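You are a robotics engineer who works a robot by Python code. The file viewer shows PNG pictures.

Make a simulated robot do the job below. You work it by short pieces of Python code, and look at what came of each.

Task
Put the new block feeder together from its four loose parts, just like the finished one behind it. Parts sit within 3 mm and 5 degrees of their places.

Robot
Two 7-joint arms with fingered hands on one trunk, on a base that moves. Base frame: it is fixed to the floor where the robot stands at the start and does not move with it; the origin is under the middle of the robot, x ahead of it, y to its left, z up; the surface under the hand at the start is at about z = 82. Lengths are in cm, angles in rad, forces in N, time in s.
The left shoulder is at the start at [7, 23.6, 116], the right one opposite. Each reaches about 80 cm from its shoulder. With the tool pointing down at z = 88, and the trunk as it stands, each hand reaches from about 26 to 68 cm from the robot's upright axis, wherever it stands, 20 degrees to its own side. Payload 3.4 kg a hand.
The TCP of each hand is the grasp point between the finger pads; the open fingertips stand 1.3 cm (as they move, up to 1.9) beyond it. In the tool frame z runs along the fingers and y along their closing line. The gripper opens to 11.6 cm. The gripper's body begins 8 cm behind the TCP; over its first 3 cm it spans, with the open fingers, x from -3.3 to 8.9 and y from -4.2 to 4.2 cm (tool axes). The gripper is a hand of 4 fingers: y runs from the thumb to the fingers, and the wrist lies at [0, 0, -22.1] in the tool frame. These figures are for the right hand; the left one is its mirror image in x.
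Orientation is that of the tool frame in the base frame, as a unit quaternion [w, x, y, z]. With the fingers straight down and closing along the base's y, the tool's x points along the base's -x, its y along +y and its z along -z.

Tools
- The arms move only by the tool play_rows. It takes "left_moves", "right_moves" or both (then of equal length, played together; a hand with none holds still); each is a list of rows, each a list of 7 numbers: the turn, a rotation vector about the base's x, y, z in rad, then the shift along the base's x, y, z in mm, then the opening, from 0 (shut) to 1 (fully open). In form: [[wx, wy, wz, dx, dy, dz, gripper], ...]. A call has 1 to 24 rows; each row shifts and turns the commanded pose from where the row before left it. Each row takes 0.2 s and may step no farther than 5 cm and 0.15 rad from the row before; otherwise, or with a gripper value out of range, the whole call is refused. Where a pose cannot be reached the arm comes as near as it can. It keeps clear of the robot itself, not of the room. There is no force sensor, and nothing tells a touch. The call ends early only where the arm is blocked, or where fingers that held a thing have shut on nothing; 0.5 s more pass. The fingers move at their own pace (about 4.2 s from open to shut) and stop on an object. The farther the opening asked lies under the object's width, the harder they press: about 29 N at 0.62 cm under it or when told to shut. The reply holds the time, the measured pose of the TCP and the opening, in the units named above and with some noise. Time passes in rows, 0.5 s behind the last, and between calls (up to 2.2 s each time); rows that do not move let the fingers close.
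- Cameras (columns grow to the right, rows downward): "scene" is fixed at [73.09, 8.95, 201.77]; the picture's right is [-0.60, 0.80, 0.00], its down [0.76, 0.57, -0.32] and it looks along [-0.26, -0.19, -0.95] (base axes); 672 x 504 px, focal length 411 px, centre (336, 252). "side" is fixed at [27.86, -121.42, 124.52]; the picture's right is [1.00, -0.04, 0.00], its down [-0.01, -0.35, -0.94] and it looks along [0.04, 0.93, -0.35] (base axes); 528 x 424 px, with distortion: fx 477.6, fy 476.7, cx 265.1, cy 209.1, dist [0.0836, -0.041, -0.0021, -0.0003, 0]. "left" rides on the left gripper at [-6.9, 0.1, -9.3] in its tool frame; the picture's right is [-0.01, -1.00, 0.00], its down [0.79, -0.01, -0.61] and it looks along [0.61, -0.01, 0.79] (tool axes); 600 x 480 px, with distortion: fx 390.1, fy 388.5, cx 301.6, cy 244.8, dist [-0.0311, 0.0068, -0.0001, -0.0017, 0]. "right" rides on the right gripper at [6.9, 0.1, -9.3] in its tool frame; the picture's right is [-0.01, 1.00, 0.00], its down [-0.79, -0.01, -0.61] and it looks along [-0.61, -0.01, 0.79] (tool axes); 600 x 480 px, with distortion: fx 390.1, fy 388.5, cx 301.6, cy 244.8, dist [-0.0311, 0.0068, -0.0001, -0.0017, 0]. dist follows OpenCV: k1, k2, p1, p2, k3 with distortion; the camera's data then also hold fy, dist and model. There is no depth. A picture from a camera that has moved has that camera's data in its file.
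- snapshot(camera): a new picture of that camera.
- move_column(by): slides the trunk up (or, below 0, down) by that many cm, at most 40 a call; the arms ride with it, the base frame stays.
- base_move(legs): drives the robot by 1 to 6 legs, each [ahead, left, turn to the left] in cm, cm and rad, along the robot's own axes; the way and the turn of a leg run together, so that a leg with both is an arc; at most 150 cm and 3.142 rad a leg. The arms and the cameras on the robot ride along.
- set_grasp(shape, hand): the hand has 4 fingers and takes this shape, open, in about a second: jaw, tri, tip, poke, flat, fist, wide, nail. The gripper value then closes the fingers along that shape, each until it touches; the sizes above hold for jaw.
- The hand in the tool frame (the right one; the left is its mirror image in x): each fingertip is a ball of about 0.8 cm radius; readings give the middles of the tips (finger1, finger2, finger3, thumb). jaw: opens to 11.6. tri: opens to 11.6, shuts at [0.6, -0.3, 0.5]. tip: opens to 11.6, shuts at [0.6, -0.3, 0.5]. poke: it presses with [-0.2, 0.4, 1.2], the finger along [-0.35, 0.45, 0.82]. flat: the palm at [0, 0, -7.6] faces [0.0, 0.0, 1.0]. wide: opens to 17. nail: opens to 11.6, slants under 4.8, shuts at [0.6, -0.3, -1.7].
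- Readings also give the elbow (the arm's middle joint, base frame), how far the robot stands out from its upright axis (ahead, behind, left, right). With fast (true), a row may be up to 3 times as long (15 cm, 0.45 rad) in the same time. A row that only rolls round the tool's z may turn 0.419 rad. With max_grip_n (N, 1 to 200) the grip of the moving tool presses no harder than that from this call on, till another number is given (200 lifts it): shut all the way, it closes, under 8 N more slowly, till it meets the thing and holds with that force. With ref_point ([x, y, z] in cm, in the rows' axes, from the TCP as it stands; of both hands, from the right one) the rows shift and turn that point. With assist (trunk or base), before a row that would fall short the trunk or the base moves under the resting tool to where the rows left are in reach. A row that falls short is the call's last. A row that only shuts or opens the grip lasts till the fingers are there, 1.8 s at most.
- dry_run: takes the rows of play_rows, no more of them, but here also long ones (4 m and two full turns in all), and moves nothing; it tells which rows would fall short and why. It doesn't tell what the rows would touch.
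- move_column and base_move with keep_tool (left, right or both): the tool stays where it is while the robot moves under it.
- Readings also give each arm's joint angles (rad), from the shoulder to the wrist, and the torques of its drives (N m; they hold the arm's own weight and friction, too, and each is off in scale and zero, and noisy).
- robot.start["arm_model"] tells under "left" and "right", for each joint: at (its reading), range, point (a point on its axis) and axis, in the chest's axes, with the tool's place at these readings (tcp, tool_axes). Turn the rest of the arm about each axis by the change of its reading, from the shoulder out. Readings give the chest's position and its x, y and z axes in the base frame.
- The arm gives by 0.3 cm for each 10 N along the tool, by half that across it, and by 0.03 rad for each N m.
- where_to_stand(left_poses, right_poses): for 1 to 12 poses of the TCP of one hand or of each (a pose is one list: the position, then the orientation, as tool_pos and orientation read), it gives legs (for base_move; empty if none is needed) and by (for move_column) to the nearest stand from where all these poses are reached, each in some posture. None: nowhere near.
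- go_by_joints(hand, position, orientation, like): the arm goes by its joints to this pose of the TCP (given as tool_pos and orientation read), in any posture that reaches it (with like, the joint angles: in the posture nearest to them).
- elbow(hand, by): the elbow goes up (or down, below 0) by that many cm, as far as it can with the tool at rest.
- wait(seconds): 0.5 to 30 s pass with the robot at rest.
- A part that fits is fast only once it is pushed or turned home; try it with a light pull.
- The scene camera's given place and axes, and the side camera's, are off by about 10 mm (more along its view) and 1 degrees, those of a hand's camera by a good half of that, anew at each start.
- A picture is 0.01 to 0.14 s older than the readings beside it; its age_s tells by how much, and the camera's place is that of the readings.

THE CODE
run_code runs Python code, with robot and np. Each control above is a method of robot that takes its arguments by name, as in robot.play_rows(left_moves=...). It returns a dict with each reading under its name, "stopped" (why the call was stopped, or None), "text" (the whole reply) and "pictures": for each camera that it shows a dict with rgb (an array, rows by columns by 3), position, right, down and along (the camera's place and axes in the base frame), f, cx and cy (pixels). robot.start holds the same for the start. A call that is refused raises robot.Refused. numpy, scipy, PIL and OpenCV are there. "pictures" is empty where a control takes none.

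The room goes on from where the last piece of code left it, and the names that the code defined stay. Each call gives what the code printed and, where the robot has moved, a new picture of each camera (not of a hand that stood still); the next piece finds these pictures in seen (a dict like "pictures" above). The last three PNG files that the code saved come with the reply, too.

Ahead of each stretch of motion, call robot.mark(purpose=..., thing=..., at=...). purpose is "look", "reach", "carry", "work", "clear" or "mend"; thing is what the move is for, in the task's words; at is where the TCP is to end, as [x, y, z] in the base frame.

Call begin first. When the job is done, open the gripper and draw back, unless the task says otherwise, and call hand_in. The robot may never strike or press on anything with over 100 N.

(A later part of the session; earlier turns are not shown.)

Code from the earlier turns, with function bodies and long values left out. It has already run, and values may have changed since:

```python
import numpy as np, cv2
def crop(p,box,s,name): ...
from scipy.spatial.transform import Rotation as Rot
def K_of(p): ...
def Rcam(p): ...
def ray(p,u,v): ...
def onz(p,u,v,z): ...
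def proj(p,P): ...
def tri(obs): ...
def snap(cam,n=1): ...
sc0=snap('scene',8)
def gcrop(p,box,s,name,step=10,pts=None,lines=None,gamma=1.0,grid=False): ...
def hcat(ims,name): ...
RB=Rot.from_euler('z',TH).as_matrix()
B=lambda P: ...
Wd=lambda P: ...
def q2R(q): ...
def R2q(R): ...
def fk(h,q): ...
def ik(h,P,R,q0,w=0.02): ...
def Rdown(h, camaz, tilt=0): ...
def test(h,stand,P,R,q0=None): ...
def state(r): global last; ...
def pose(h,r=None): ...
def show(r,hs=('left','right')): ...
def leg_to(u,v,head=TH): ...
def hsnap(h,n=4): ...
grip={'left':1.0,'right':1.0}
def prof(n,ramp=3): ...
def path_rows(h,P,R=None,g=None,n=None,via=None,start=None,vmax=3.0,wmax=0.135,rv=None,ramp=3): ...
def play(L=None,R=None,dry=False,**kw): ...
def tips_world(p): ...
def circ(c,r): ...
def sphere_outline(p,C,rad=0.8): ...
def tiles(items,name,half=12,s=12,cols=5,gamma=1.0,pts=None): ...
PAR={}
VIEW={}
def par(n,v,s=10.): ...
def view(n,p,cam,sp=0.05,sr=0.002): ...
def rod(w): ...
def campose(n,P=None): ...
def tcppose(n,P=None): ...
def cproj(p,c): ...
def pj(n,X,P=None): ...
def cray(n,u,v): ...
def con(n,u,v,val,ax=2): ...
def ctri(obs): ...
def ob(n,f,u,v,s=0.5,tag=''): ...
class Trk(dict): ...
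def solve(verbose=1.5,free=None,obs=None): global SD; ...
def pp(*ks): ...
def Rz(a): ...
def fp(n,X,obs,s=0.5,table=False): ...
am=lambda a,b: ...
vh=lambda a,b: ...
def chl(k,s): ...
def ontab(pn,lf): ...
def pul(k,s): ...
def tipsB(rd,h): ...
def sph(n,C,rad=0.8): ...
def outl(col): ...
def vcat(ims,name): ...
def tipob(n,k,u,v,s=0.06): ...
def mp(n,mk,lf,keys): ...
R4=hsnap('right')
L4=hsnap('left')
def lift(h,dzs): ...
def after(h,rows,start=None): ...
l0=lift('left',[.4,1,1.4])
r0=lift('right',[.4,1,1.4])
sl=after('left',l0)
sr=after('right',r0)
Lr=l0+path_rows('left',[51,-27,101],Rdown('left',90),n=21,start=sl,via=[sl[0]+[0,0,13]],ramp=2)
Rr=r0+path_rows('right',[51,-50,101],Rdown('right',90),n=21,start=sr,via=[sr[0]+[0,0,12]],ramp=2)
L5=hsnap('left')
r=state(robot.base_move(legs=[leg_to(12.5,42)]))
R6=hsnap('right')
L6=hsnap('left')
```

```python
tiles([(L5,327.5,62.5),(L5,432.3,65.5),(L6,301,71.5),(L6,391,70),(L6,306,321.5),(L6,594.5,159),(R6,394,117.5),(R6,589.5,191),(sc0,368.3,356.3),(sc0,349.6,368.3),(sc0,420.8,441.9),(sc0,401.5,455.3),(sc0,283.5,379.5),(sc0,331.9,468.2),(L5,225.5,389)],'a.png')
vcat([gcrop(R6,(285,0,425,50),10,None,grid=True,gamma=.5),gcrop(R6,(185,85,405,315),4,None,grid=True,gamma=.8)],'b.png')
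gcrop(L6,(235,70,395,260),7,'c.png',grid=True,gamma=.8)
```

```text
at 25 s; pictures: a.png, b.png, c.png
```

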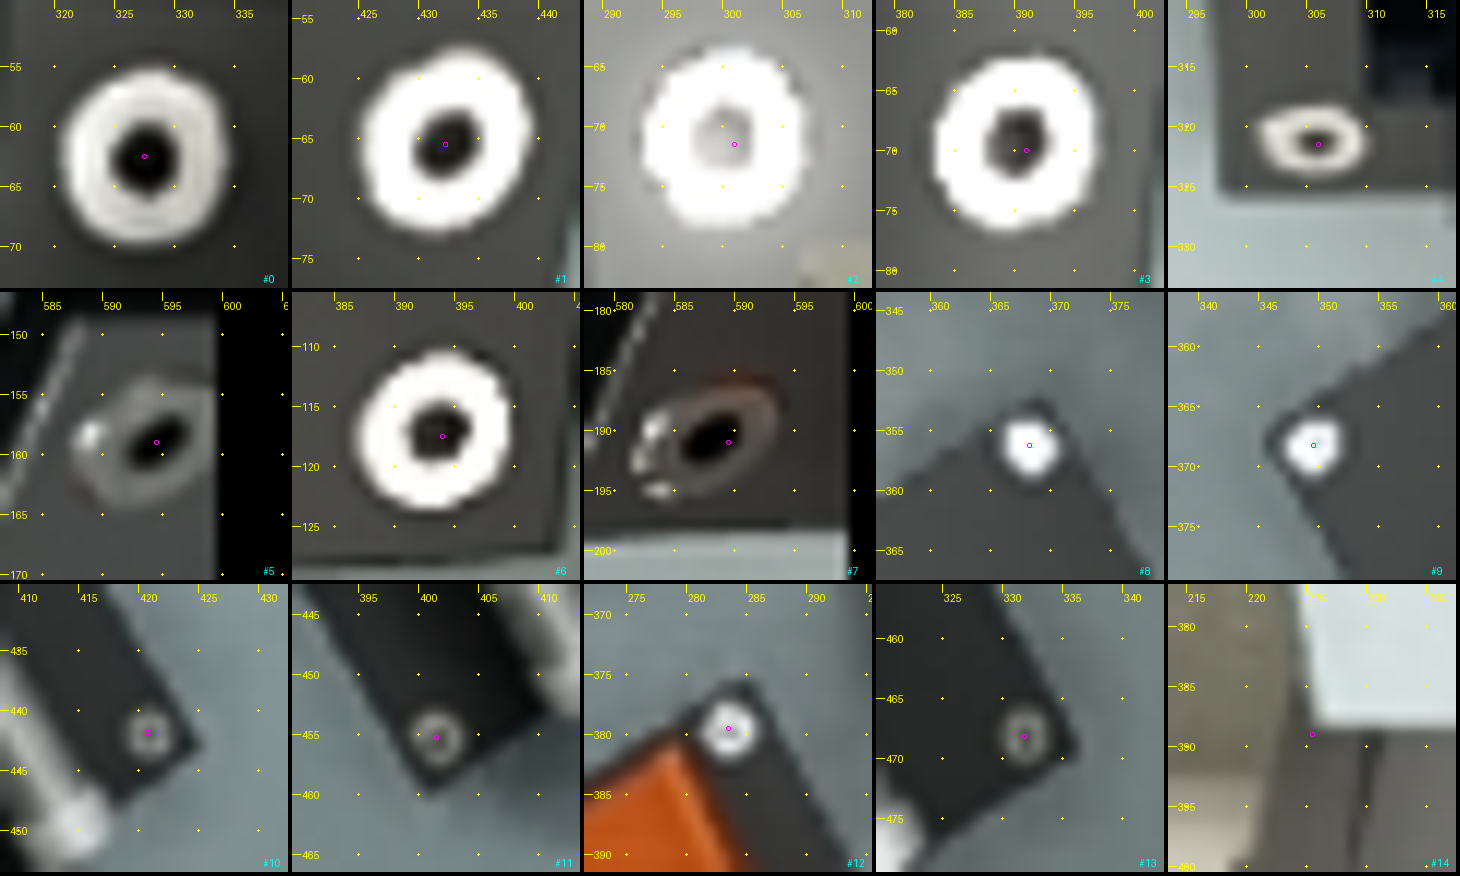

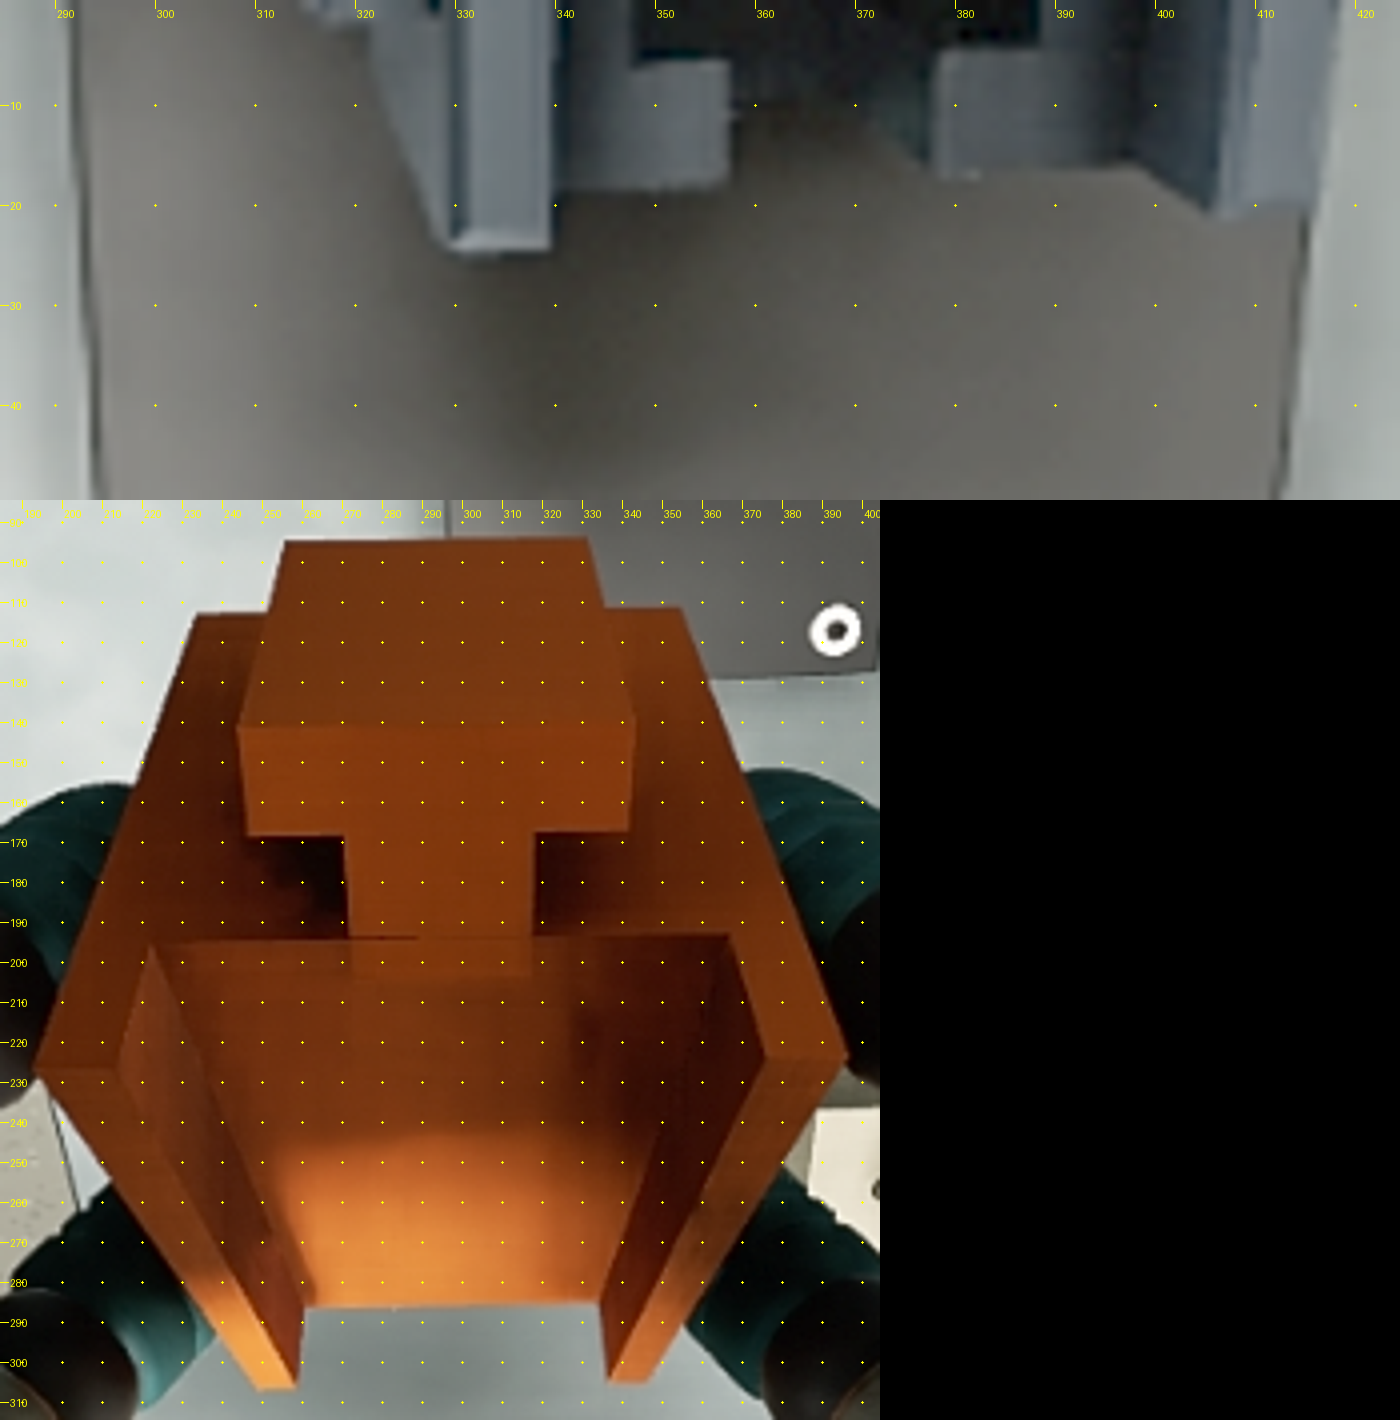

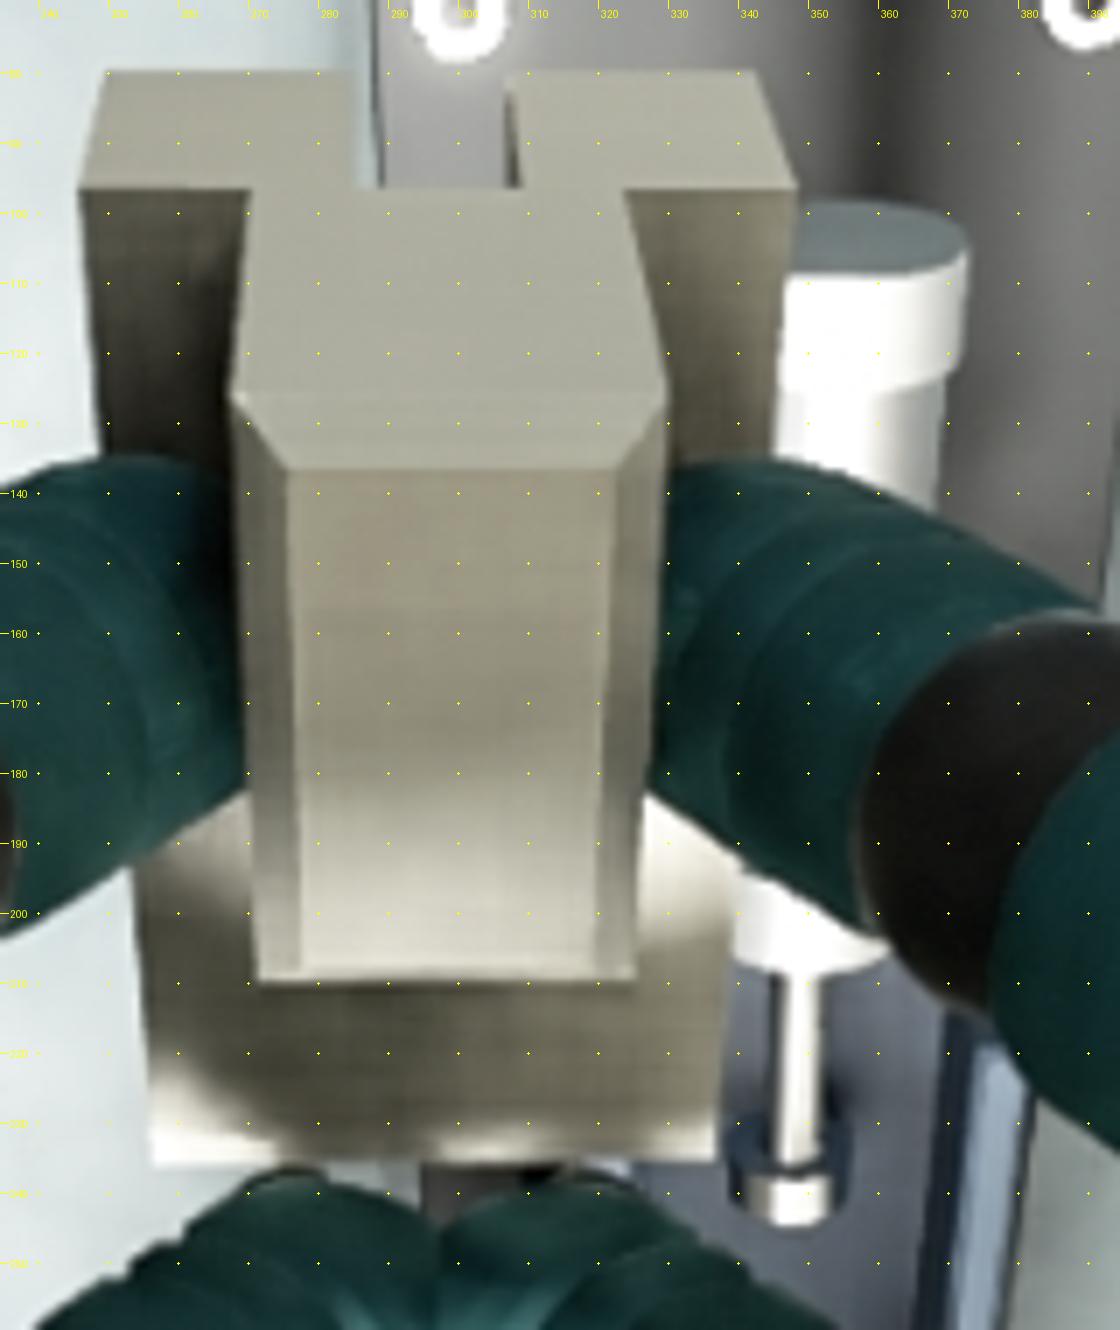

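```python
from scipy.ndimage import map_coordinates, gaussian_filter
par('v_st0',np.zeros(6),[.3,.3,.05,.001,.001,.004]);par('v_st1',np.zeros(6),[.3,.3,.05,.001,.001,.004])
view('L4',L4,'left');view('R4',R4,'right')
for n in VIEW:
    if n=='R0':VIEW[n]['st']=('v_st0',np.array([0,0,100.]))
    elif n[1] in '12345':VIEW[n]['st']=('v_st1',np.array([13,-46,100.]))
def _adj(n,o,R,P):
    p=VIEW[n]
    if 'v_'+n in P:
        d=P['v_'+n];Rd=rod(d[3:]);t=p['tcp'][0];o=t+d[:3]+Rd@(o-t);R=Rd@R
    if 'st' in p:
        d=P[p['st'][0]];Rd=rod(d[3:]);t=p['st'][1];o=t+d[:3]+Rd@(o-t);R=Rd@R
    return o,R
def campose(n,P=None):
    P=P or PAR;p=VIEW[n];c=P['c_'+p['cam']];return _adj(n,p['o']+p['R']@c[:3],p['R']@rod(c[3:]),P)
def tcppose(n,P=None): return _adj(n,*VIEW[n]['tcp'],P or PAR)
ob('L5',am(-1,1),327.6,62.7,.3);ob('L5',am(1,1),432.4,65.5,.3);ob('L5',lambda P:np.r_[P['p_tc1'][:2],P['zt']],226,388.4,.5,'tc1')
# feeder frame: origin on the axis at the body's chute end, plate level; x=bench u, y=bench v
par('F0',[56.15,40.2,0],[2,2,.1]);par('G0',[79,33,0],[5,5,.1]);par('fs',[3.1,-7.3,18.5,82.75],2)
par('fb',[88,89.3,2.05,1.65,10.8,.55,.55,1.05,1.3],[1,1,.3,.3,1,.2,.2,.2,.2]) # floor z, wall z, Wout, Win, length, neck w, lip l, head w, head l
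def FF(f,g='F0'): return lambda P:np.r_[P[g][:2],0]+np.array(f(P),float)@Rz(P[g][2]).T
scr=lambda a,b,g='F0':FF(lambda P:[a*P['fs'][0],P['fs'][1+b],P['fs'][3]],g)
for v,a,b,g,x,y in[('L6',-1,1,'F0',299.9,71),('L6',1,1,'F0',390.2,69.3),('L6',-1,0,'F0',305.7,321.3),('R6',1,0,'F0',393.5,117.1),('sc',-1,0,'F0',368.3,356.4),('sc',1,0,'F0',349.5,368.3),('sc',-1,1,'F0',420.9,441.9),('sc',1,1,'F0',401.5,455.4),('sd',-1,0,'F0',370.1,179.9),('sd',1,0,'F0',392.3,181.9),('L6',-1,1,'G0',594.4,159.1),('R6',-1,0,'G0',588,191),('sc',-1,0,'G0',283.5,379.6),('sc',-1,1,'G0',331.9,468.1)]:ob(v,scr(a,b,g),x,y,.3,'screw')
def fbl(k,s):
    def f(P):
        zf,zw,Wo,Wi,Lb,nw,ll,hw,hl=P['fb']
        return dict(n0=(s*nw,0,zf),n1=(s*nw,ll,zf),h1=(s*hw,ll,zf),h2=(s*hw,hl,zf),f0=(s*Wi,0,zf),wi0=(s*Wi,0,zw),wo0=(s*Wo,0,zw),f1=(s*Wi,Lb,zf),wi1=(s*Wi,Lb,zw),wo1=(s*Wo,Lb,zw))[k]
    return f
for v,k,s,x,y in[('R6','n0',-1,357.5,18.1),('R6','n0',1,378,17.3),('R6','n1',-1,357.5,5.3),('R6','n1',1,378.5,4.3),('R6','h1',-1,347.7,5.8),('R6','h1',1,388.7,4),('R6','f0',1,398,16.3),('R6','wi0',-1,339.6,24.4),('R6','wo0',-1,329.3,24.5),('R6','wi0',1,405.7,21.3),('R6','wo0',1,416,20.5),('sc','wo0',-1,381.8,381),('sc','wo0',1,367.8,390),('sc','wo1',-1,406.3,420.2),('sc','wo1',1,392,430)]:ob(v,FF(fbl(k,s)),x,y,.5 if v!='sc' else .7,k)
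solve(1.0);pp('c_left','c_right','zt','F0','G0','fs','fb','v_st0','v_st1','v_R6','v_L6')
# in-hand poses: nominal part frame in the tool frame plus a fitted offset
NOM={'right':np.array([[1,0,0],[0,-1,0],[0,0,-1.]]),'left':np.array([[-1,0,0],[0,1,0],[0,0,-1.]])}
def heldpose(n,pn,P=None):
    P=P or PAR;t,R=tcppose(n,P);d=P[pn];Rn=R@NOM[VIEW[n]['cam']];return t+Rn@d[:3],Rn@rod(d[3:])
def held(n,pn,lf):
    def f(P): t,R=heldpose(n,pn,P);return t+np.array(lf(P))@R.T
    return f
def edges_obs(n,segs,rng=3,step=4,thr=6,sig=.5):
    img=VIEW[n].setdefault('sm',gaussian_filter(255*(VIEW[n]['rgb']/255.)**1.0,(0.5,0.5,0)));out=[]
    for f,t0,t1 in segs:
        X=f(PAR);q=pj(n,X);N=max(2,int(np.linalg.norm(q[1]-q[0])*(t1-t0)/step))
        for t in np.linspace(t0,t1,N):
            g=(lambda t,f:lambda P:(lambda X:np.array([X[0]+(X[1]-X[0])*(t-.02),X[0]+(X[1]-X[0])*(t+.02)]))(f(P)))(t,f)
            q=pj(n,g(PAR));c=q.mean(0);d=q[1]-q[0];d/=np.linalg.norm(d);nn=np.array([-d[1],d[0]])
            if not(3<c[0]<img.shape[1]-4 and 3<c[1]<img.shape[0]-4):continue
            ss=np.arange(-rng-.5,rng+.51,.1);pr=0
            for a in(-1,0,1):
                Q=c+a*d+np.outer(ss,nn);pr=pr+np.array([map_coordinates(img[...,k],[Q[:,1],Q[:,0]],order=1) for k in range(3)])/3
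            gr=gaussian_filter(np.linalg.norm(pr[:,10:]-pr[:,:-10],axis=0),4);i=gr.argmax()
            if gr[i]>thr and 0<i<len(gr)-1:out.append((n,g,c+nn*ss[i+5],sig,'e'))
    return out
def seg(mk,lf,a,b,t0=.12,t1=.88): return (mk(lambda P:np.array([lf(*a)(P),lf(*b)(P)])),t0,t1)
def pu_segs(mk):
    S_=[seg(mk,pul,('st',1),('st',-1),.2,.8),seg(mk,pul,('tf',1),('tf',-1)),seg(mk,pul,('ft',1),('ft',-1),.03,.15),seg(mk,pul,('ft',1),('ft',-1),.85,.97)]
    for s in(1,-1):S_+=[seg(mk,pul,('rb',s),('sb',s)),seg(mk,pul,('rb',s),('rt',s),.2,.8),seg(mk,pul,('rt',s),('t0',s)),seg(mk,pul,('t0',s),('tr',s)),seg(mk,pul,('tr',s),('tf',s)),seg(mk,pul,('rt',s),('ft',s),.03,.2),seg(mk,pul,('rt',s),('ft',s),.75,.97)]
    return S_
def ch_segs(mk):
    S_=[seg(mk,chl,('kb',1),('kb',-1))]
    for s in(1,-1):S_+=[seg(mk,chl,('kb',s),('kt',s),.08,.35),seg(mk,chl,('ki',s),('kn',s),.2,.8),seg(mk,chl,('kn',s),('k0',s),.2,.8),seg(mk,chl,('hb',s),('ht',s),.05,.97),seg(mk,chl,('ht',s),('lt',s),.05,.95),seg(mk,chl,('hb',s),('hb',-s),.03,.12),seg(mk,chl,('lt',s),('lt',-s),.03,.07)]
    return S_
def fit_held(n,pn,segf,init):
    par(pn,init,[1,1,1,.2,.2,.2]);PAR[pn]=np.array(init,float)
    for rng in(6,4,2,1.5):
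        o=edges_obs(n,segf(lambda lf:held(n,pn,lf)),rng,step=6)
        import io,contextlib
        with contextlib.redirect_stdout(io.StringIO()) as so: solve(9,free=[pn],obs=o)
    print(n,so.getvalue().strip(),PAR[pn][:3].round(3).tolist(),np.degrees(PAR[pn][3:]),'sd',SD[pn][:3],np.degrees(SD[pn][3:]));return o
for n in('L3','L4','L5','L6'):o=fit_held(n,'h_pu',pu_segs,[3.35,0,-3.55,0,0,0])
for n in('R3','R4','R6'):o2=fit_held(n,'h_ch',ch_segs,[3.15,0,-2.65,0,0,0])
hcat([gcrop(L6,(235,70,395,260),4,None,pts=[x[2] for x in o]),gcrop(R6,(185,85,405,315),3.3,None,pts=[x[2] for x in o2])],'a.png')
```

```text
rms 0.5758953908562086 n 174
c_left [0.16, 0.596, -0.963, -0.008, -0.001, -0.001] +- [0.041, 0.04, 0.06, 0.002, 0.002, 0.002]
c_right [-0.007, 0.088, -1.116, -0.002, 0.008, 0.009] +- [0.04, 0.041, 0.058, 0.002, 0.002, 0.002]
zt 82.064 +- [0.083]
F0 [56.034, 40.404, -0.01] +- [0.05, 0.065, 0.002]
G0 [79.467, 33.215, -0.005] +- [0.109, 0.093, 0.003]
fs [3.097, -7.251, 18.524, 82.879] +- [0.016, 0.046, 0.062, 0.119]
fb [87.85, 89.574, 2.136, 1.622, 11.141, 0.543, 0.589, 1.064, 1.3] +- [0.225, 0.212, 0.027, 0.022, 0.133, 0.014, 0.016, 0.021, 0.2]
v_st0 [-0.133, 0.101, 0.009, -0.0, -0.0, 0.001] +- [0.146, 0.196, 0.047, 0.001, 0.001, 0.003]
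v_st1 [-0.038, 0.181, 0.002, 0.0, 0.0, 0.0] +- [0.159, 0.173, 0.045, 0.001, 0.001, 0.002]
v_R6 [0.047, -0.036, 0.0, -0.0, -0.0, 0.0] +- [0.045, 0.046, 0.048, 0.002, 0.002, 0.002]
v_L6 [-0.04, 0.029, -0.016, 0.001, 0.001, -0.001] +- [0.045, 0.048, 0.047, 0.002, 0.002, 0.002]
L3 rms 0.47021139925739575 n 71 [3.425, 0.055, -3.571] [ 0.11 -0.02  0.18] sd [0.01 0.01 0.01] [0.11 0.14 0.08]
L4 rms 0.39245572584531646 n 70 [3.473, -0.02, -3.431] [-1.51 -0.92 -0.11] sd [0.01 0.01 0.01] [0.11 0.14 0.08]
L5 rms 0.7485022331548494 n 70 [3.274, -0.064, -3.326] [-0.91 -0.82 -0.17] sd [0.01 0.01 0.01] [0.11 0.14 0.08]
L6 rms 0.38241851117320397 n 70 [3.25, -0.002, -3.341] [ 1.69 -1.52 -0.04] sd [0.01 0.01 0.01] [0.11 0.15 0.08]
R3 rms 0.3295052508016791 n 89 [3.142, 0.126, -2.632] [-0.19 -0.19 -0.01] sd [0.01 0.01 0.01] [0.07 0.06 0.07]
R4 rms 0.3191693803590418 n 88 [3.13, -0.034, -2.545] [ 0.51 -0.44 -0.53] sd [0.01 0.01 0.01] [0.06 0.06 0.07]
R6 rms 0.3535408682999087 n 93 [3.112, 0.095, -2.579] [ 0.26 -0.48 -0.16] sd [0.   0.01 0.01] [0.06 0.06 0.07]
at 25 s; pictures: a.png
```

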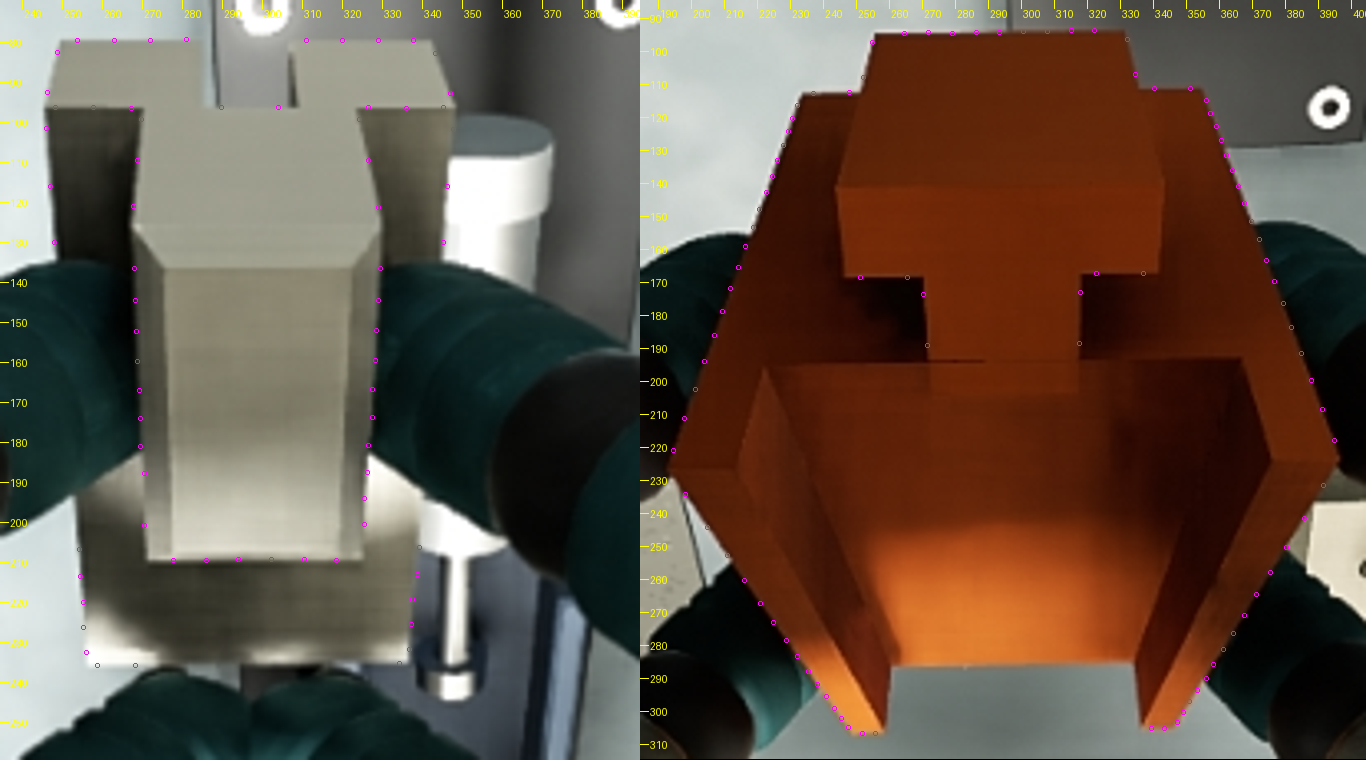

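```python
def tcp_for(h,pn,t,R):
    d=PAR[pn];Rn=R@rod(d[3:]).T;return t-Rn@d[:3],Rn@NOM[h].T
def Fpt(x,y,z,g='F0'): return FF(lambda P:[x,y,z],g)(PAR)
def Floc(X,g='F0'): return (np.array(X)-np.r_[PAR[g][:2],0])@Rz(PAR[g][2])
RF=lambda:Rz(PAR['F0'][2]+np.pi/2)
P,Rt=tcp_for('right','h_ch',Fpt(0,-0.35,86.6),RF());print(P)
robot.mark(purpose='carry',thing='chute',at=Wd(P).tolist())
r=play(R=path_rows('right',P,Rt,n=12,via=[P+[0,-.6,8],P+[0,-.5,3]]))
R7=hsnap('right');view('R7',R7,'right');L7=hsnap('left');view('L7',L7,'left')
FK=['n0','n1','h1','h2','f0','wi0','wo0']
gcrop(R7,(195,0,395,150),7,'a.png',grid=True,gamma=.6,pts=mp('R7',FF,fbl,FK))
```

```text
[56.09 36.96 89.2 ]
t 28.3 stopped None base [14.35 40.28] -0.419 chest z 116.12
right [56.11 36.76 89.15] x [0.006, 1.0, -0.007] z [0.01, -0.007, -1.0] w 3.67 q [1.442, 0.408, -1.578, 1.789, -1.712, 1.541, -1.787] 
   tips [[1.89, 2.55, 0.37], [-1.98, 2.57, 0.36], [-1.92, -2.45, 0.36], [1.87, -2.5, 0.28]] tq [11.05, 0.27, 6.24, 0.79, -0.05, -0.09, 0.11]
at 28 s; pictures: scene, right, side, a.png
```

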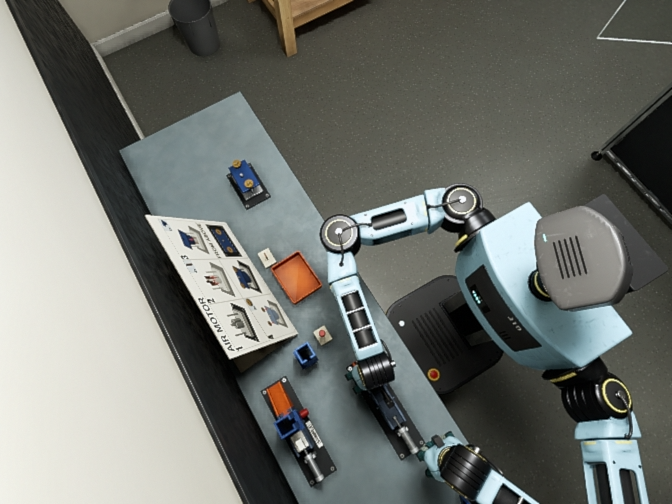

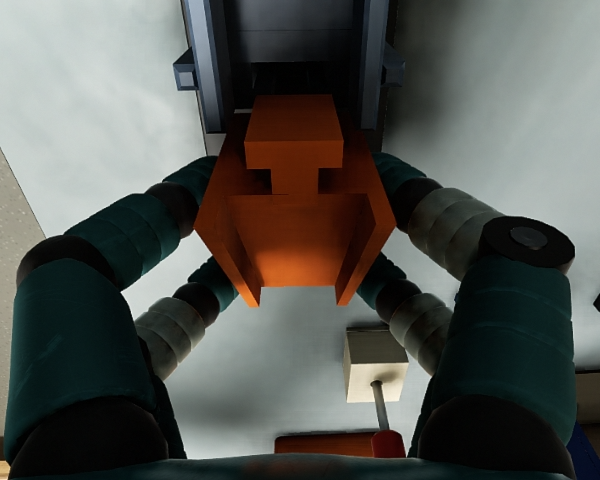

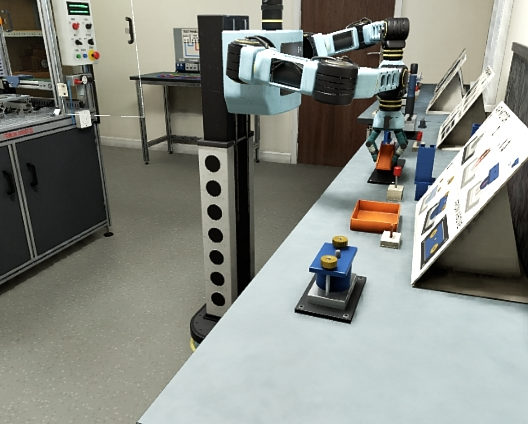

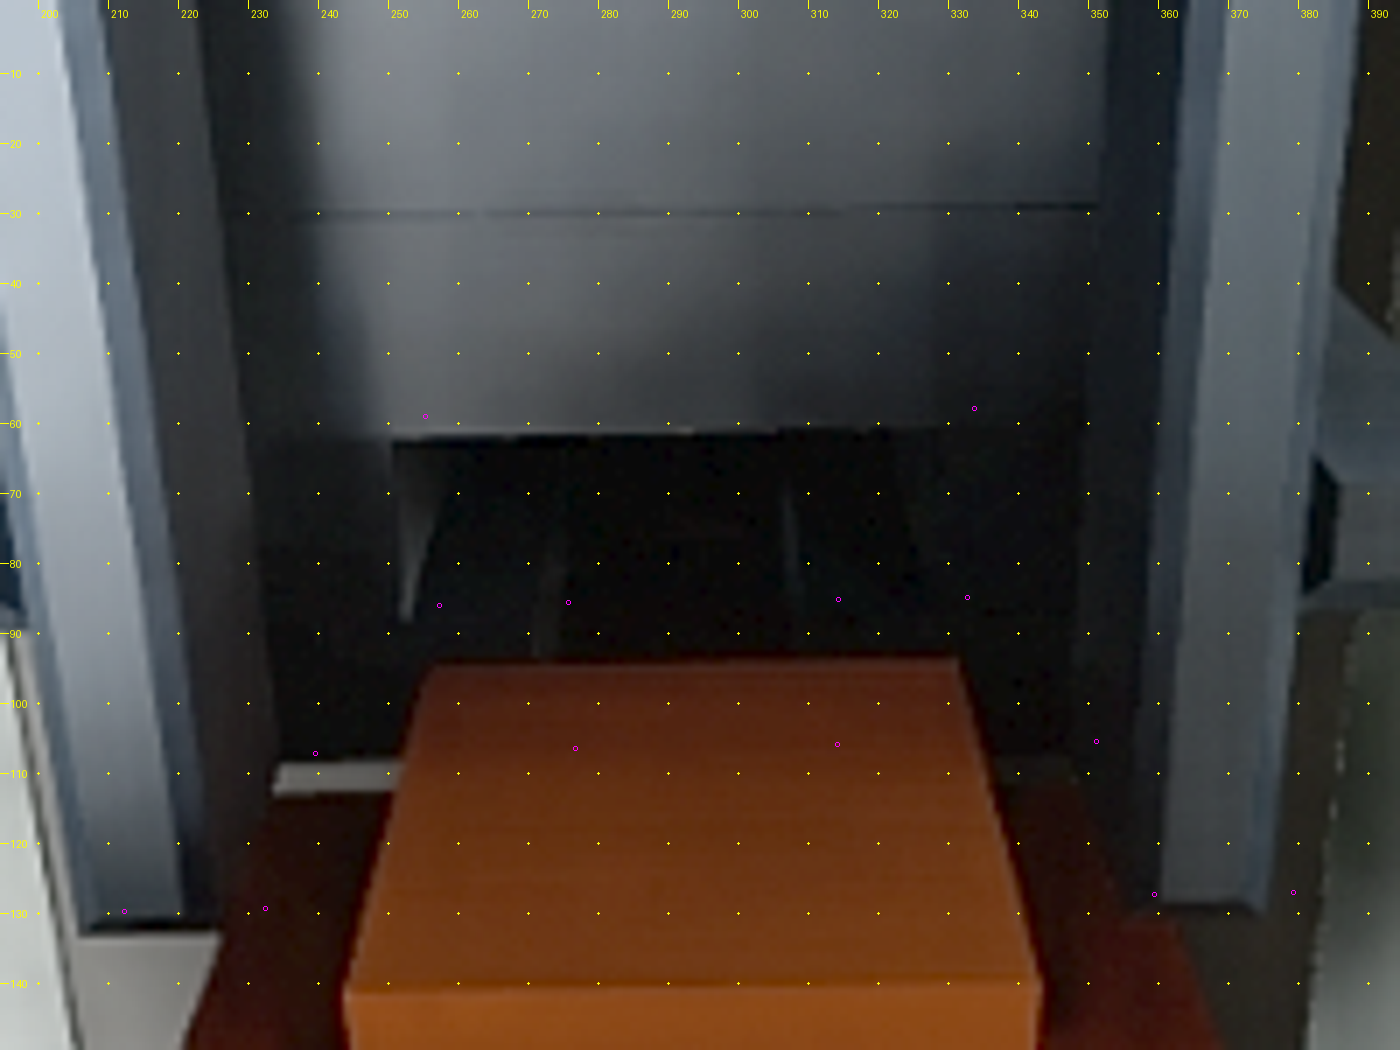

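```python
def fsnap(cam,n=16): return np.mean([robot.snapshot(camera=cam)['pictures'][cam]['rgb'].astype(float) for i in range(n)],0)
def stretch(a,lo,hi): return (255*np.clip((a-lo)/(hi-lo),0,1)**.7).astype(np.uint8)
F7=fsnap('right',20);R7['rgb']=(F7+.5).astype(np.uint8)
gcrop(stretch(F7,0,30),(215,40,375,140),9,'a.png',grid=True)
gcrop(stretch(F7,0,120),(160,0,420,150),5.6,'b.png',grid=True)
gcrop(R7,(335,315,420,465),7,'c.png',grid=True,gamma=.7)
```

```text
at 28 s; pictures: a.png, b.png, c.png
```

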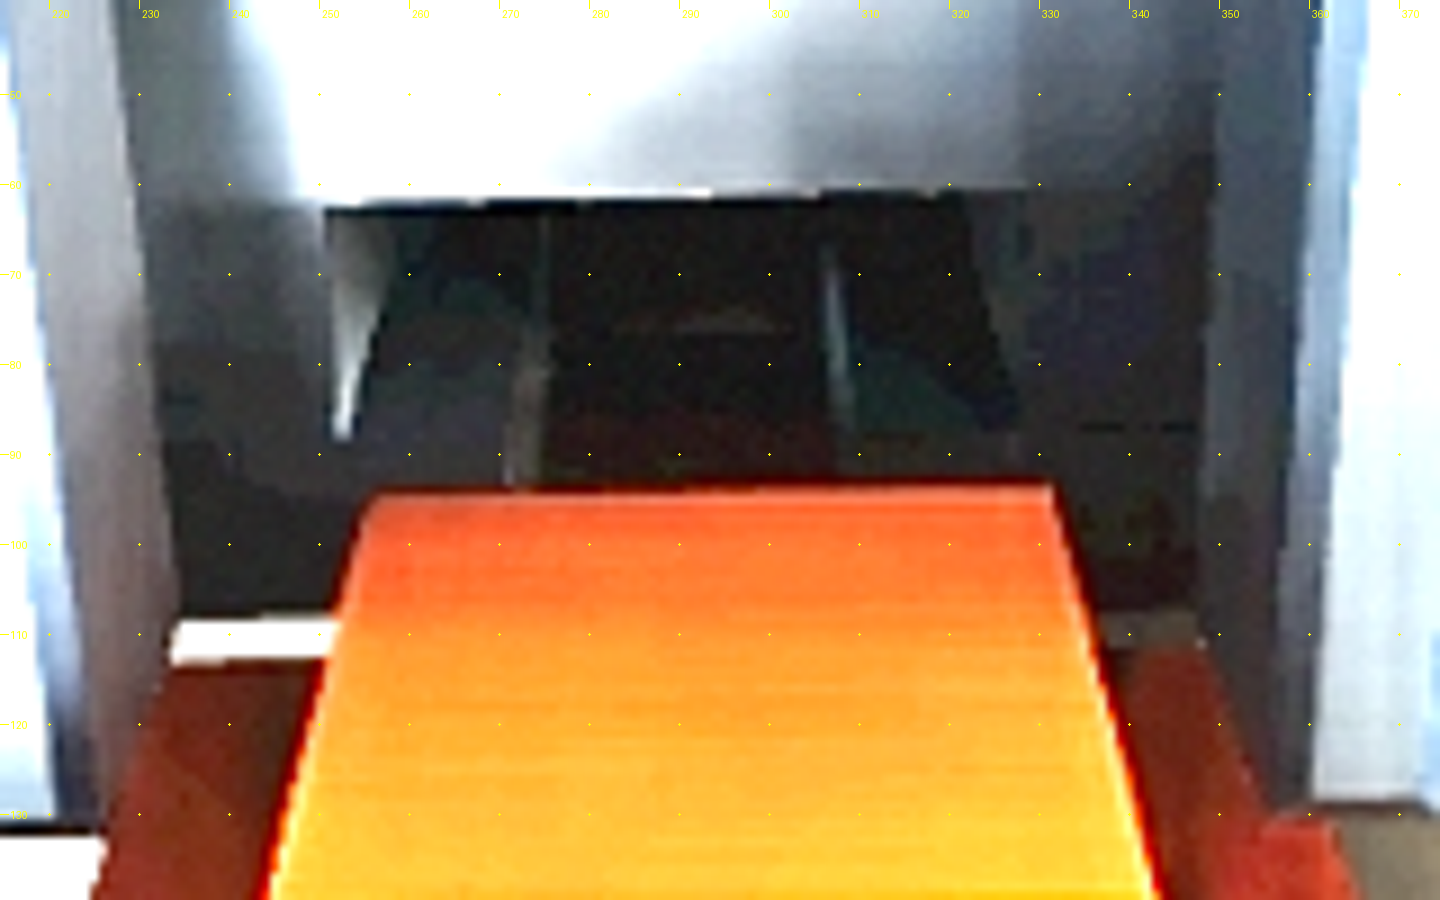

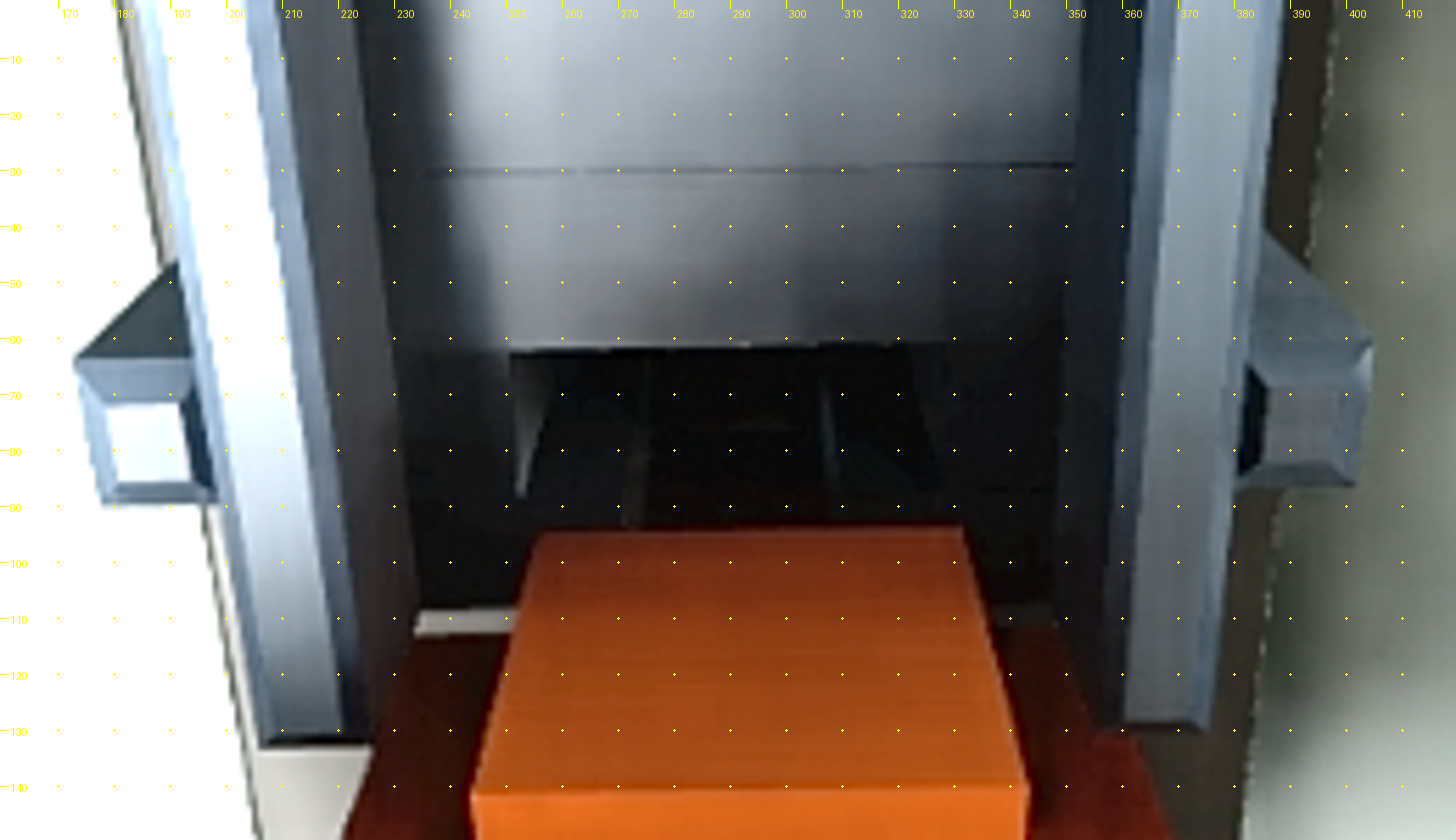

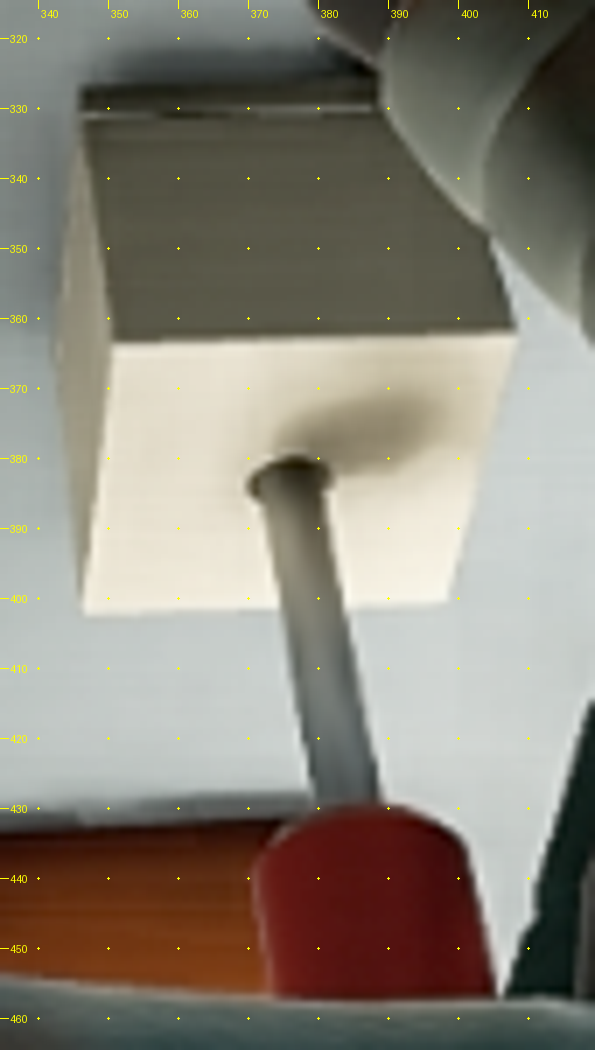

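```python
for k,s,x,y in[('h2',-1,250.5,62.7),('h2',1,329.5,60.5),('h1',-1,252,88.5),('h1',1,328,87),('n1',-1,270.5,88.3),('n1',1,309.3,87.5),('f0',-1,233.8,108.6),('f0',1,347.3,107),('wi0',-1,226,132.7),('wo0',-1,205.5,133.3),('wi0',1,355.5,130.7),('wo0',1,375.3,130.1)]:ob('R7',FF(fbl(k,s)),x,y,.5,k)
def fline(k,s,y0,y1): return FF(lambda P:[np.array(fbl(k,s)(P))+[0,y0,0],np.array(fbl(k,s)(P))+[0,y1,0]])
for k,s,x in[('f0',-1,222.7),('f0',1,352.8),('wi0',-1,209.3),('wi0',1,364),('wo0',-1,185.5),('wo0',1,388.3)]:ob('R7',fline(k,s,2.6,3),x,0,.5,'l'+k)
par('lug',[2.75,1.05,1.65,89.4,5.7,6.3],.5)
lug=lambda s,i,g='F0':FF(lambda P:[s*P['lug'][0],P['lug'][[1,2,4,5][i]],P['lug'][3]],g)
for s,i,x,y in[(-1,0,177.7,89.7),(-1,1,172.5,63.3),(1,0,401.3,86.3),(1,1,404.8,59.7)]:ob('R7',lug(s,i),x,y,.5,'lug')
par('ph',[61,21.2,0,1.8,1.8,85.2],[2,2,.2,.5,.5,1])
ph=lambda a,b:(lambda P:np.r_[P['ph'][:2],P['ph'][5]]+Rz(P['ph'][2])@[a*P['ph'][3],b*P['ph'][4],0])
for v,a,b,x,y in[('R7',-1,1,350.7,363.4),('R7',1,1,408.6,361.8),('R7',1,-1,398.3,400.5),('R7',-1,-1,346,402.3),('sc',-1,-1,323.7,324.3),('sc',1,-1,312.2,331.7),('sc',1,1,320.8,345.5),('sc',-1,1,332.3,338),('sd',-1,-1,387,189),('sd',1,-1,401.5,190.2),('sd',1,1,403.4,185.6)]:ob(v,ph(a,b),x,y,.5,'ph')
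solve(1.0);pp('c_right','zt','F0','fs','fb','lug','ph','v_R6','v_R7')
o=fit_held('R7','h_ch',ch_segs,PAR['h_ch'].copy())
def rel(n,pn):
    t,R=heldpose(n,pn);print('part in feeder frame',Floc(t).round(3).tolist(),'rot about u,v,z (deg)',np.degrees(Rot.from_matrix(R@RF().T).as_rotvec()));return t,R
t,R=rel('R7','h_ch')
```

```text
rms 0.6448012870378248 n 207
c_right [0.016, 0.091, -1.119, -0.002, 0.007, 0.009] +- [0.036, 0.04, 0.057, 0.002, 0.001, 0.002]
zt 82.047 +- [0.082]
F0 [55.971, 40.432, -0.011] +- [0.039, 0.052, 0.002]
fs [3.101, -7.277, 18.496, 82.883] +- [0.016, 0.044, 0.057, 0.11]
fb [88.057, 89.836, 2.111, 1.61, 11.088, 0.539, 0.567, 1.056, 1.249] +- [0.129, 0.115, 0.019, 0.015, 0.128, 0.009, 0.01, 0.011, 0.016]
lug [2.757, 0.927, 1.542, 89.336, 5.7, 6.3] +- [0.108, 0.111, 0.089, 0.387, 0.5, 0.5]
ph [60.789, 21.491, -0.008, 1.8, 2.229, 85.02] +- [0.056, 0.109, 0.007, 0.017, 0.029, 0.094]
v_R6 [0.026, -0.046, -0.002, -0.0, 0.001, -0.0] +- [0.037, 0.038, 0.047, 0.002, 0.002, 0.002]
v_R7 [0.056, 0.012, 0.009, -0.0, -0.001, 0.0] +- [0.035, 0.037, 0.044, 0.002, 0.002, 0.001]
R7 rms 0.33393891906772755 n 80 [3.016, 0.154, -2.668] [ 0.3  -0.43 -0.35] sd [0.01 0.01 0.01] [0.08 0.06 0.07]
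part in feeder frame [0.094, -0.661, 86.47] rot about u,v,z (deg) [ 0.03 -0.32 -0.1 ]
at 28 s; pictures: none, as the robot has not moved
```

```python
for h in('left','right'):
    p=robot.start['pictures'][h];t,R=pose(h,robot.start);print(h,(R.T@(B(p['position'])-t)).round(3).tolist(),(R.T@RB.T@Rcam(p)).round(4).tolist())
p=r['pictures']['right'];t,R=pose('right',r);print((R.T@(B(p['position'])-t)).round(3).tolist(),B(p['position']),B(R7['position']),B(seen['right']['position']) if 'right' in seen else None,B(robot.snapshot(camera='right')['pictures']['right']['position']))
for n,p in VIEW.items():
    if 'tcp' in p:
        t,R=p['tcp'];print(n,(R.T@(p['o']-t)).round(3).tolist(),Rot.from_matrix(R.T@p['R']).as_rotvec().round(4).tolist(),p['o'])
```

```text
left [-6.88, -0.035, -9.24] [[-0.0076, 0.7953, 0.6062], [-1.0, -0.0055, -0.0054], [-0.001, -0.6062, 0.7953]]
right [6.8, -0.051, -9.3] [[-0.0104, -0.796, -0.6052], [0.9999, -0.0075, -0.0075], [0.0014, -0.6053, 0.796]]
Traceback (most recent call last):
  File "code25", line 4, in <module>
    p=r['pictures']['right'];t,R=pose('right',r);print((R.T@(B(p['position'])-t)).round(3).tolist(),B(p['position']),B(R7['position']),B(seen['right']['position']) if 'right' in seen else None,B(robot.snapshot(camera='right')['pictures']['right']['position']))
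      ~~~~~~~~~~~~~^^^^^^^^^
KeyError: 'right'
at 28 s; pictures: none, as the robot has not moved
```

```python
print(B(R7['position']),B(robot.snapshot(camera='right')['pictures']['right']['position']))
for n,p in sorted(VIEW.items()):
    if 'tcp' in p:
        t,R=p['tcp'];print(n,(R.T@(p['o']-t)).round(3).tolist(),Rot.from_matrix(R.T@p['R']).as_rotvec().round(4).tolist(),p['o'],PAR['v_'+n][:3], R@(R.T@(p['o']-t)-[6.9*(1 if n[0]=='R' else -1),0.1,-9.3]))
```

```text
[56.04 43.52 98.32] [56.04 43.52 98.32]
L1 [-6.899, -0.088, -9.179] [-0.5078, 0.5128, -1.5181] [ 60.97 -45.19 127.86] [-0.01 -0.   -0.01] [-0.   -0.19 -0.12]
L2 [-7.0, 0.112, -9.239] [-0.5075, 0.5152, -1.5172] [ 73.68 -41.57 106.13] [-0.04 -0.06 -0.  ] [ 0.04 -0.09 -0.06]
L3 [-6.974, 0.019, -9.16] [-0.5088, 0.5109, -1.5193] [ 72.85 -38.39  94.76] [0.01 0.06 0.01] [-0.06 -0.09 -0.14]
L4 [-6.972, 0.029, -9.16] [-0.5085, 0.5114, -1.5193] [ 72.86 -38.39  94.74] [0. 0. 0.] [-0.05 -0.09 -0.14]
L5 [-6.772, 0.012, -9.35] [-0.5069, 0.5129, -1.5171] [ 50.94 -20.14 110.22] [0.02 0.03 0.  ] [ 0.09 -0.13  0.05]
L6 [-6.706, -0.001, -9.259] [-0.5066, 0.5124, -1.5191] [ 53.35  65.68 110.16] [-0.07  0.03 -0.01] [ 0.09 -0.2  -0.04]
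L7 [-6.822, -0.026, -9.172] [-0.5059, 0.5107, -1.5183] [ 53.38  65.56 110.15] [0. 0. 0.] [ 0.12 -0.08 -0.13]
R0 [6.8, -0.051, -9.3] [-0.5059, -0.5133, 1.5197] [ 38.36 -20.09 119.76] [-0.01  0.    0.01] [ 0.15 -0.1  -0.  ]
R1 [7.054, -0.03, -9.291] [-0.509, -0.5144, 1.5183] [ 41.03 -79.48 119.7 ] [0.   0.02 0.  ] [-0.15 -0.13 -0.01]
R2 [6.911, 0.219, -9.272] [-0.5066, -0.5156, 1.5195] [ 64.25 -60.21 106.33] [-0.03  0.02 -0.01] [-0.04 -0.11 -0.03]
R3 [6.824, 0.147, -9.338] [-0.5086, -0.5145, 1.5204] [ 63.5  -59.79  94.01] [ 0.04 -0.06  0.01] [-0.09 -0.01  0.04]
R4 [6.825, 0.161, -9.328] [-0.5086, -0.5146, 1.5204] [ 63.52 -59.79  94.  ] [0. 0. 0.] [-0.09 -0.02  0.03]
R6 [6.785, 0.03, -9.312] [-0.5076, -0.511, 1.5173] [ 52.37  42.94 110.3 ] [ 0.03 -0.05 -0.  ] [-0.07 -0.11  0.01]
R7 [6.701, -0.019, -9.216] [-0.5076, -0.5138, 1.5203] [56.04 43.52 98.32] [0.06 0.01 0.01] [-0.12 -0.2  -0.08]
at 28 s; pictures: none, as the robot has not moved
```

```python
MNT={}
for h,c in(('left','L'),('right','R')):
    MNT[h]=(np.array([6.87*(1 if c=='R' else -1),0.05,-9.27]),Rot.from_matrix([p['tcp'][1].T@p['R'] for n,p in VIEW.items() if n[0]==c]).mean().as_matrix())
def fuse(p):
    m,Rm=MNT[p['cam']];t,R=pose(p['cam'],p['rd']);o=B(p['position']);Rc=RB.T@Rcam(p)
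    Rt=Rot.from_matrix([R,Rc@Rm.T]).mean().as_matrix();tt=(t+o-Rt@m)/2
    p['tcp']=(tt,Rt);p['o']=tt+Rt@m;p['R']=Rt@Rm;p['sr']=1
for n,p in VIEW.items():
    if 'tcp' in p:fuse(p);par('v_'+n,np.zeros(6),[.06]*3+[.002]*3)
def look(h,n,k=8):
    p=hsnap(h,k);view(n,p,h,.06);fuse(p);return p
solve(1.2);pp('c_left','c_right','zt','F0','fb','ch','pu')
print({n:PAR['v_'+n][:3] for n in VIEW if 'tcp' in VIEW[n]})
o=fit_held('R7','h_ch',ch_segs,[3.12,.05,-2.58,0,0,0]);t,R=rel('R7','h_ch')
def step_to(n,pn,t_des,R_des,**kw):
    # rows that take the held part from its seen pose to the wanted one
    h=VIEW[n]['cam'];P,Rt=tcp_for(h,pn,t_des,R_des);return path_rows(h,P,Rt,start=tcppose(n),**kw)
rows=step_to('R7','h_ch',Fpt(0,-0.03,86.25),RF(),n=3);print(np.sum(rows,0))
robot.mark(purpose='carry',thing='chute',at=Wd(Fpt(0,-3.15,85.5)).tolist())
r=play(R=rows)
R8=look('right','R8',20)
gcrop(stretch(R8['rgb'].astype(float),0,70),(195,20,395,160),7,'a.png',grid=True,pts=mp('R8',FF,fbl,FK))
```

```text
rms 0.6181361461153577 n 207
c_left [0.116, 0.479, -0.953, -0.01, 0.0, -0.001] +- [0.041, 0.04, 0.062, 0.002, 0.002, 0.002]
c_right [0.116, 0.072, -1.112, -0.001, 0.007, 0.008] +- [0.037, 0.04, 0.059, 0.002, 0.002, 0.002]
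zt 81.997 +- [0.084]
F0 [56.043, 40.509, -0.01] +- [0.043, 0.057, 0.002]
fb [88.083, 89.86, 2.107, 1.607, 11.09, 0.537, 0.566, 1.054, 1.247] +- [0.136, 0.122, 0.02, 0.016, 0.129, 0.009, 0.01, 0.012, 0.016]
ch [7.461, 2.005, 6.53, 1.695, 5.33, 2.204, 0.505, 0.627, 1.006, 1.239] +- [0.03, 0.008, 0.038, 0.037, 0.036, 0.037, 0.005, 0.007, 0.005, 0.008]
pu [5.353, 1.558, 1.698, 2.627, 0.806, 3.931, 0.361, 1.673] +- [0.024, 0.008, 0.032, 0.018, 0.006, 0.041, 0.008, 0.039]
{'R0': array([-0.  ,  0.  ,  0.01]), 'R1': array([ 0.  , -0.01, -0.01]), 'L1': array([-0.01, -0.02, -0.01]), 'R2': array([-0.02,  0.02, -0.02]), 'L2': array([-0.03, -0.05,  0.01]), 'R3': array([ 0.03, -0.02,  0.02]), 'L3': array([-0.  ,  0.08, -0.01]), 'L5': array([0.03, 0.01, 0.02]), 'R6': array([ 0.03, -0.02,  0.  ]), 'L6': array([-0.02,  0.03, -0.03]), 'L4': array([0., 0., 0.]), 'R4': array([0., 0., 0.]), 'R7': array([-0.  , -0.02,  0.01]), 'L7': array([0., 0., 0.])}
R7 rms 0.3244236540396712 n 80 [3.193, -0.006, -2.652] [ 0.37 -0.4  -0.27] sd [0.01 0.01 0.01] [0.08 0.06 0.07]
part in feeder frame [0.091, -0.674, 86.455] rot about u,v,z (deg) [ 0.03 -0.26 -0.11]
Traceback (most recent call last):
  File "code27", line 19, in <module>
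    rows=step_to('R7','h_ch',Fpt(0,-0.03,86.25),RF(),n=3);print(np.sum(rows,0))
TypeError: step_to() got multiple values for argument 'n'
at 28 s; pictures: none, as the robot has not moved
```

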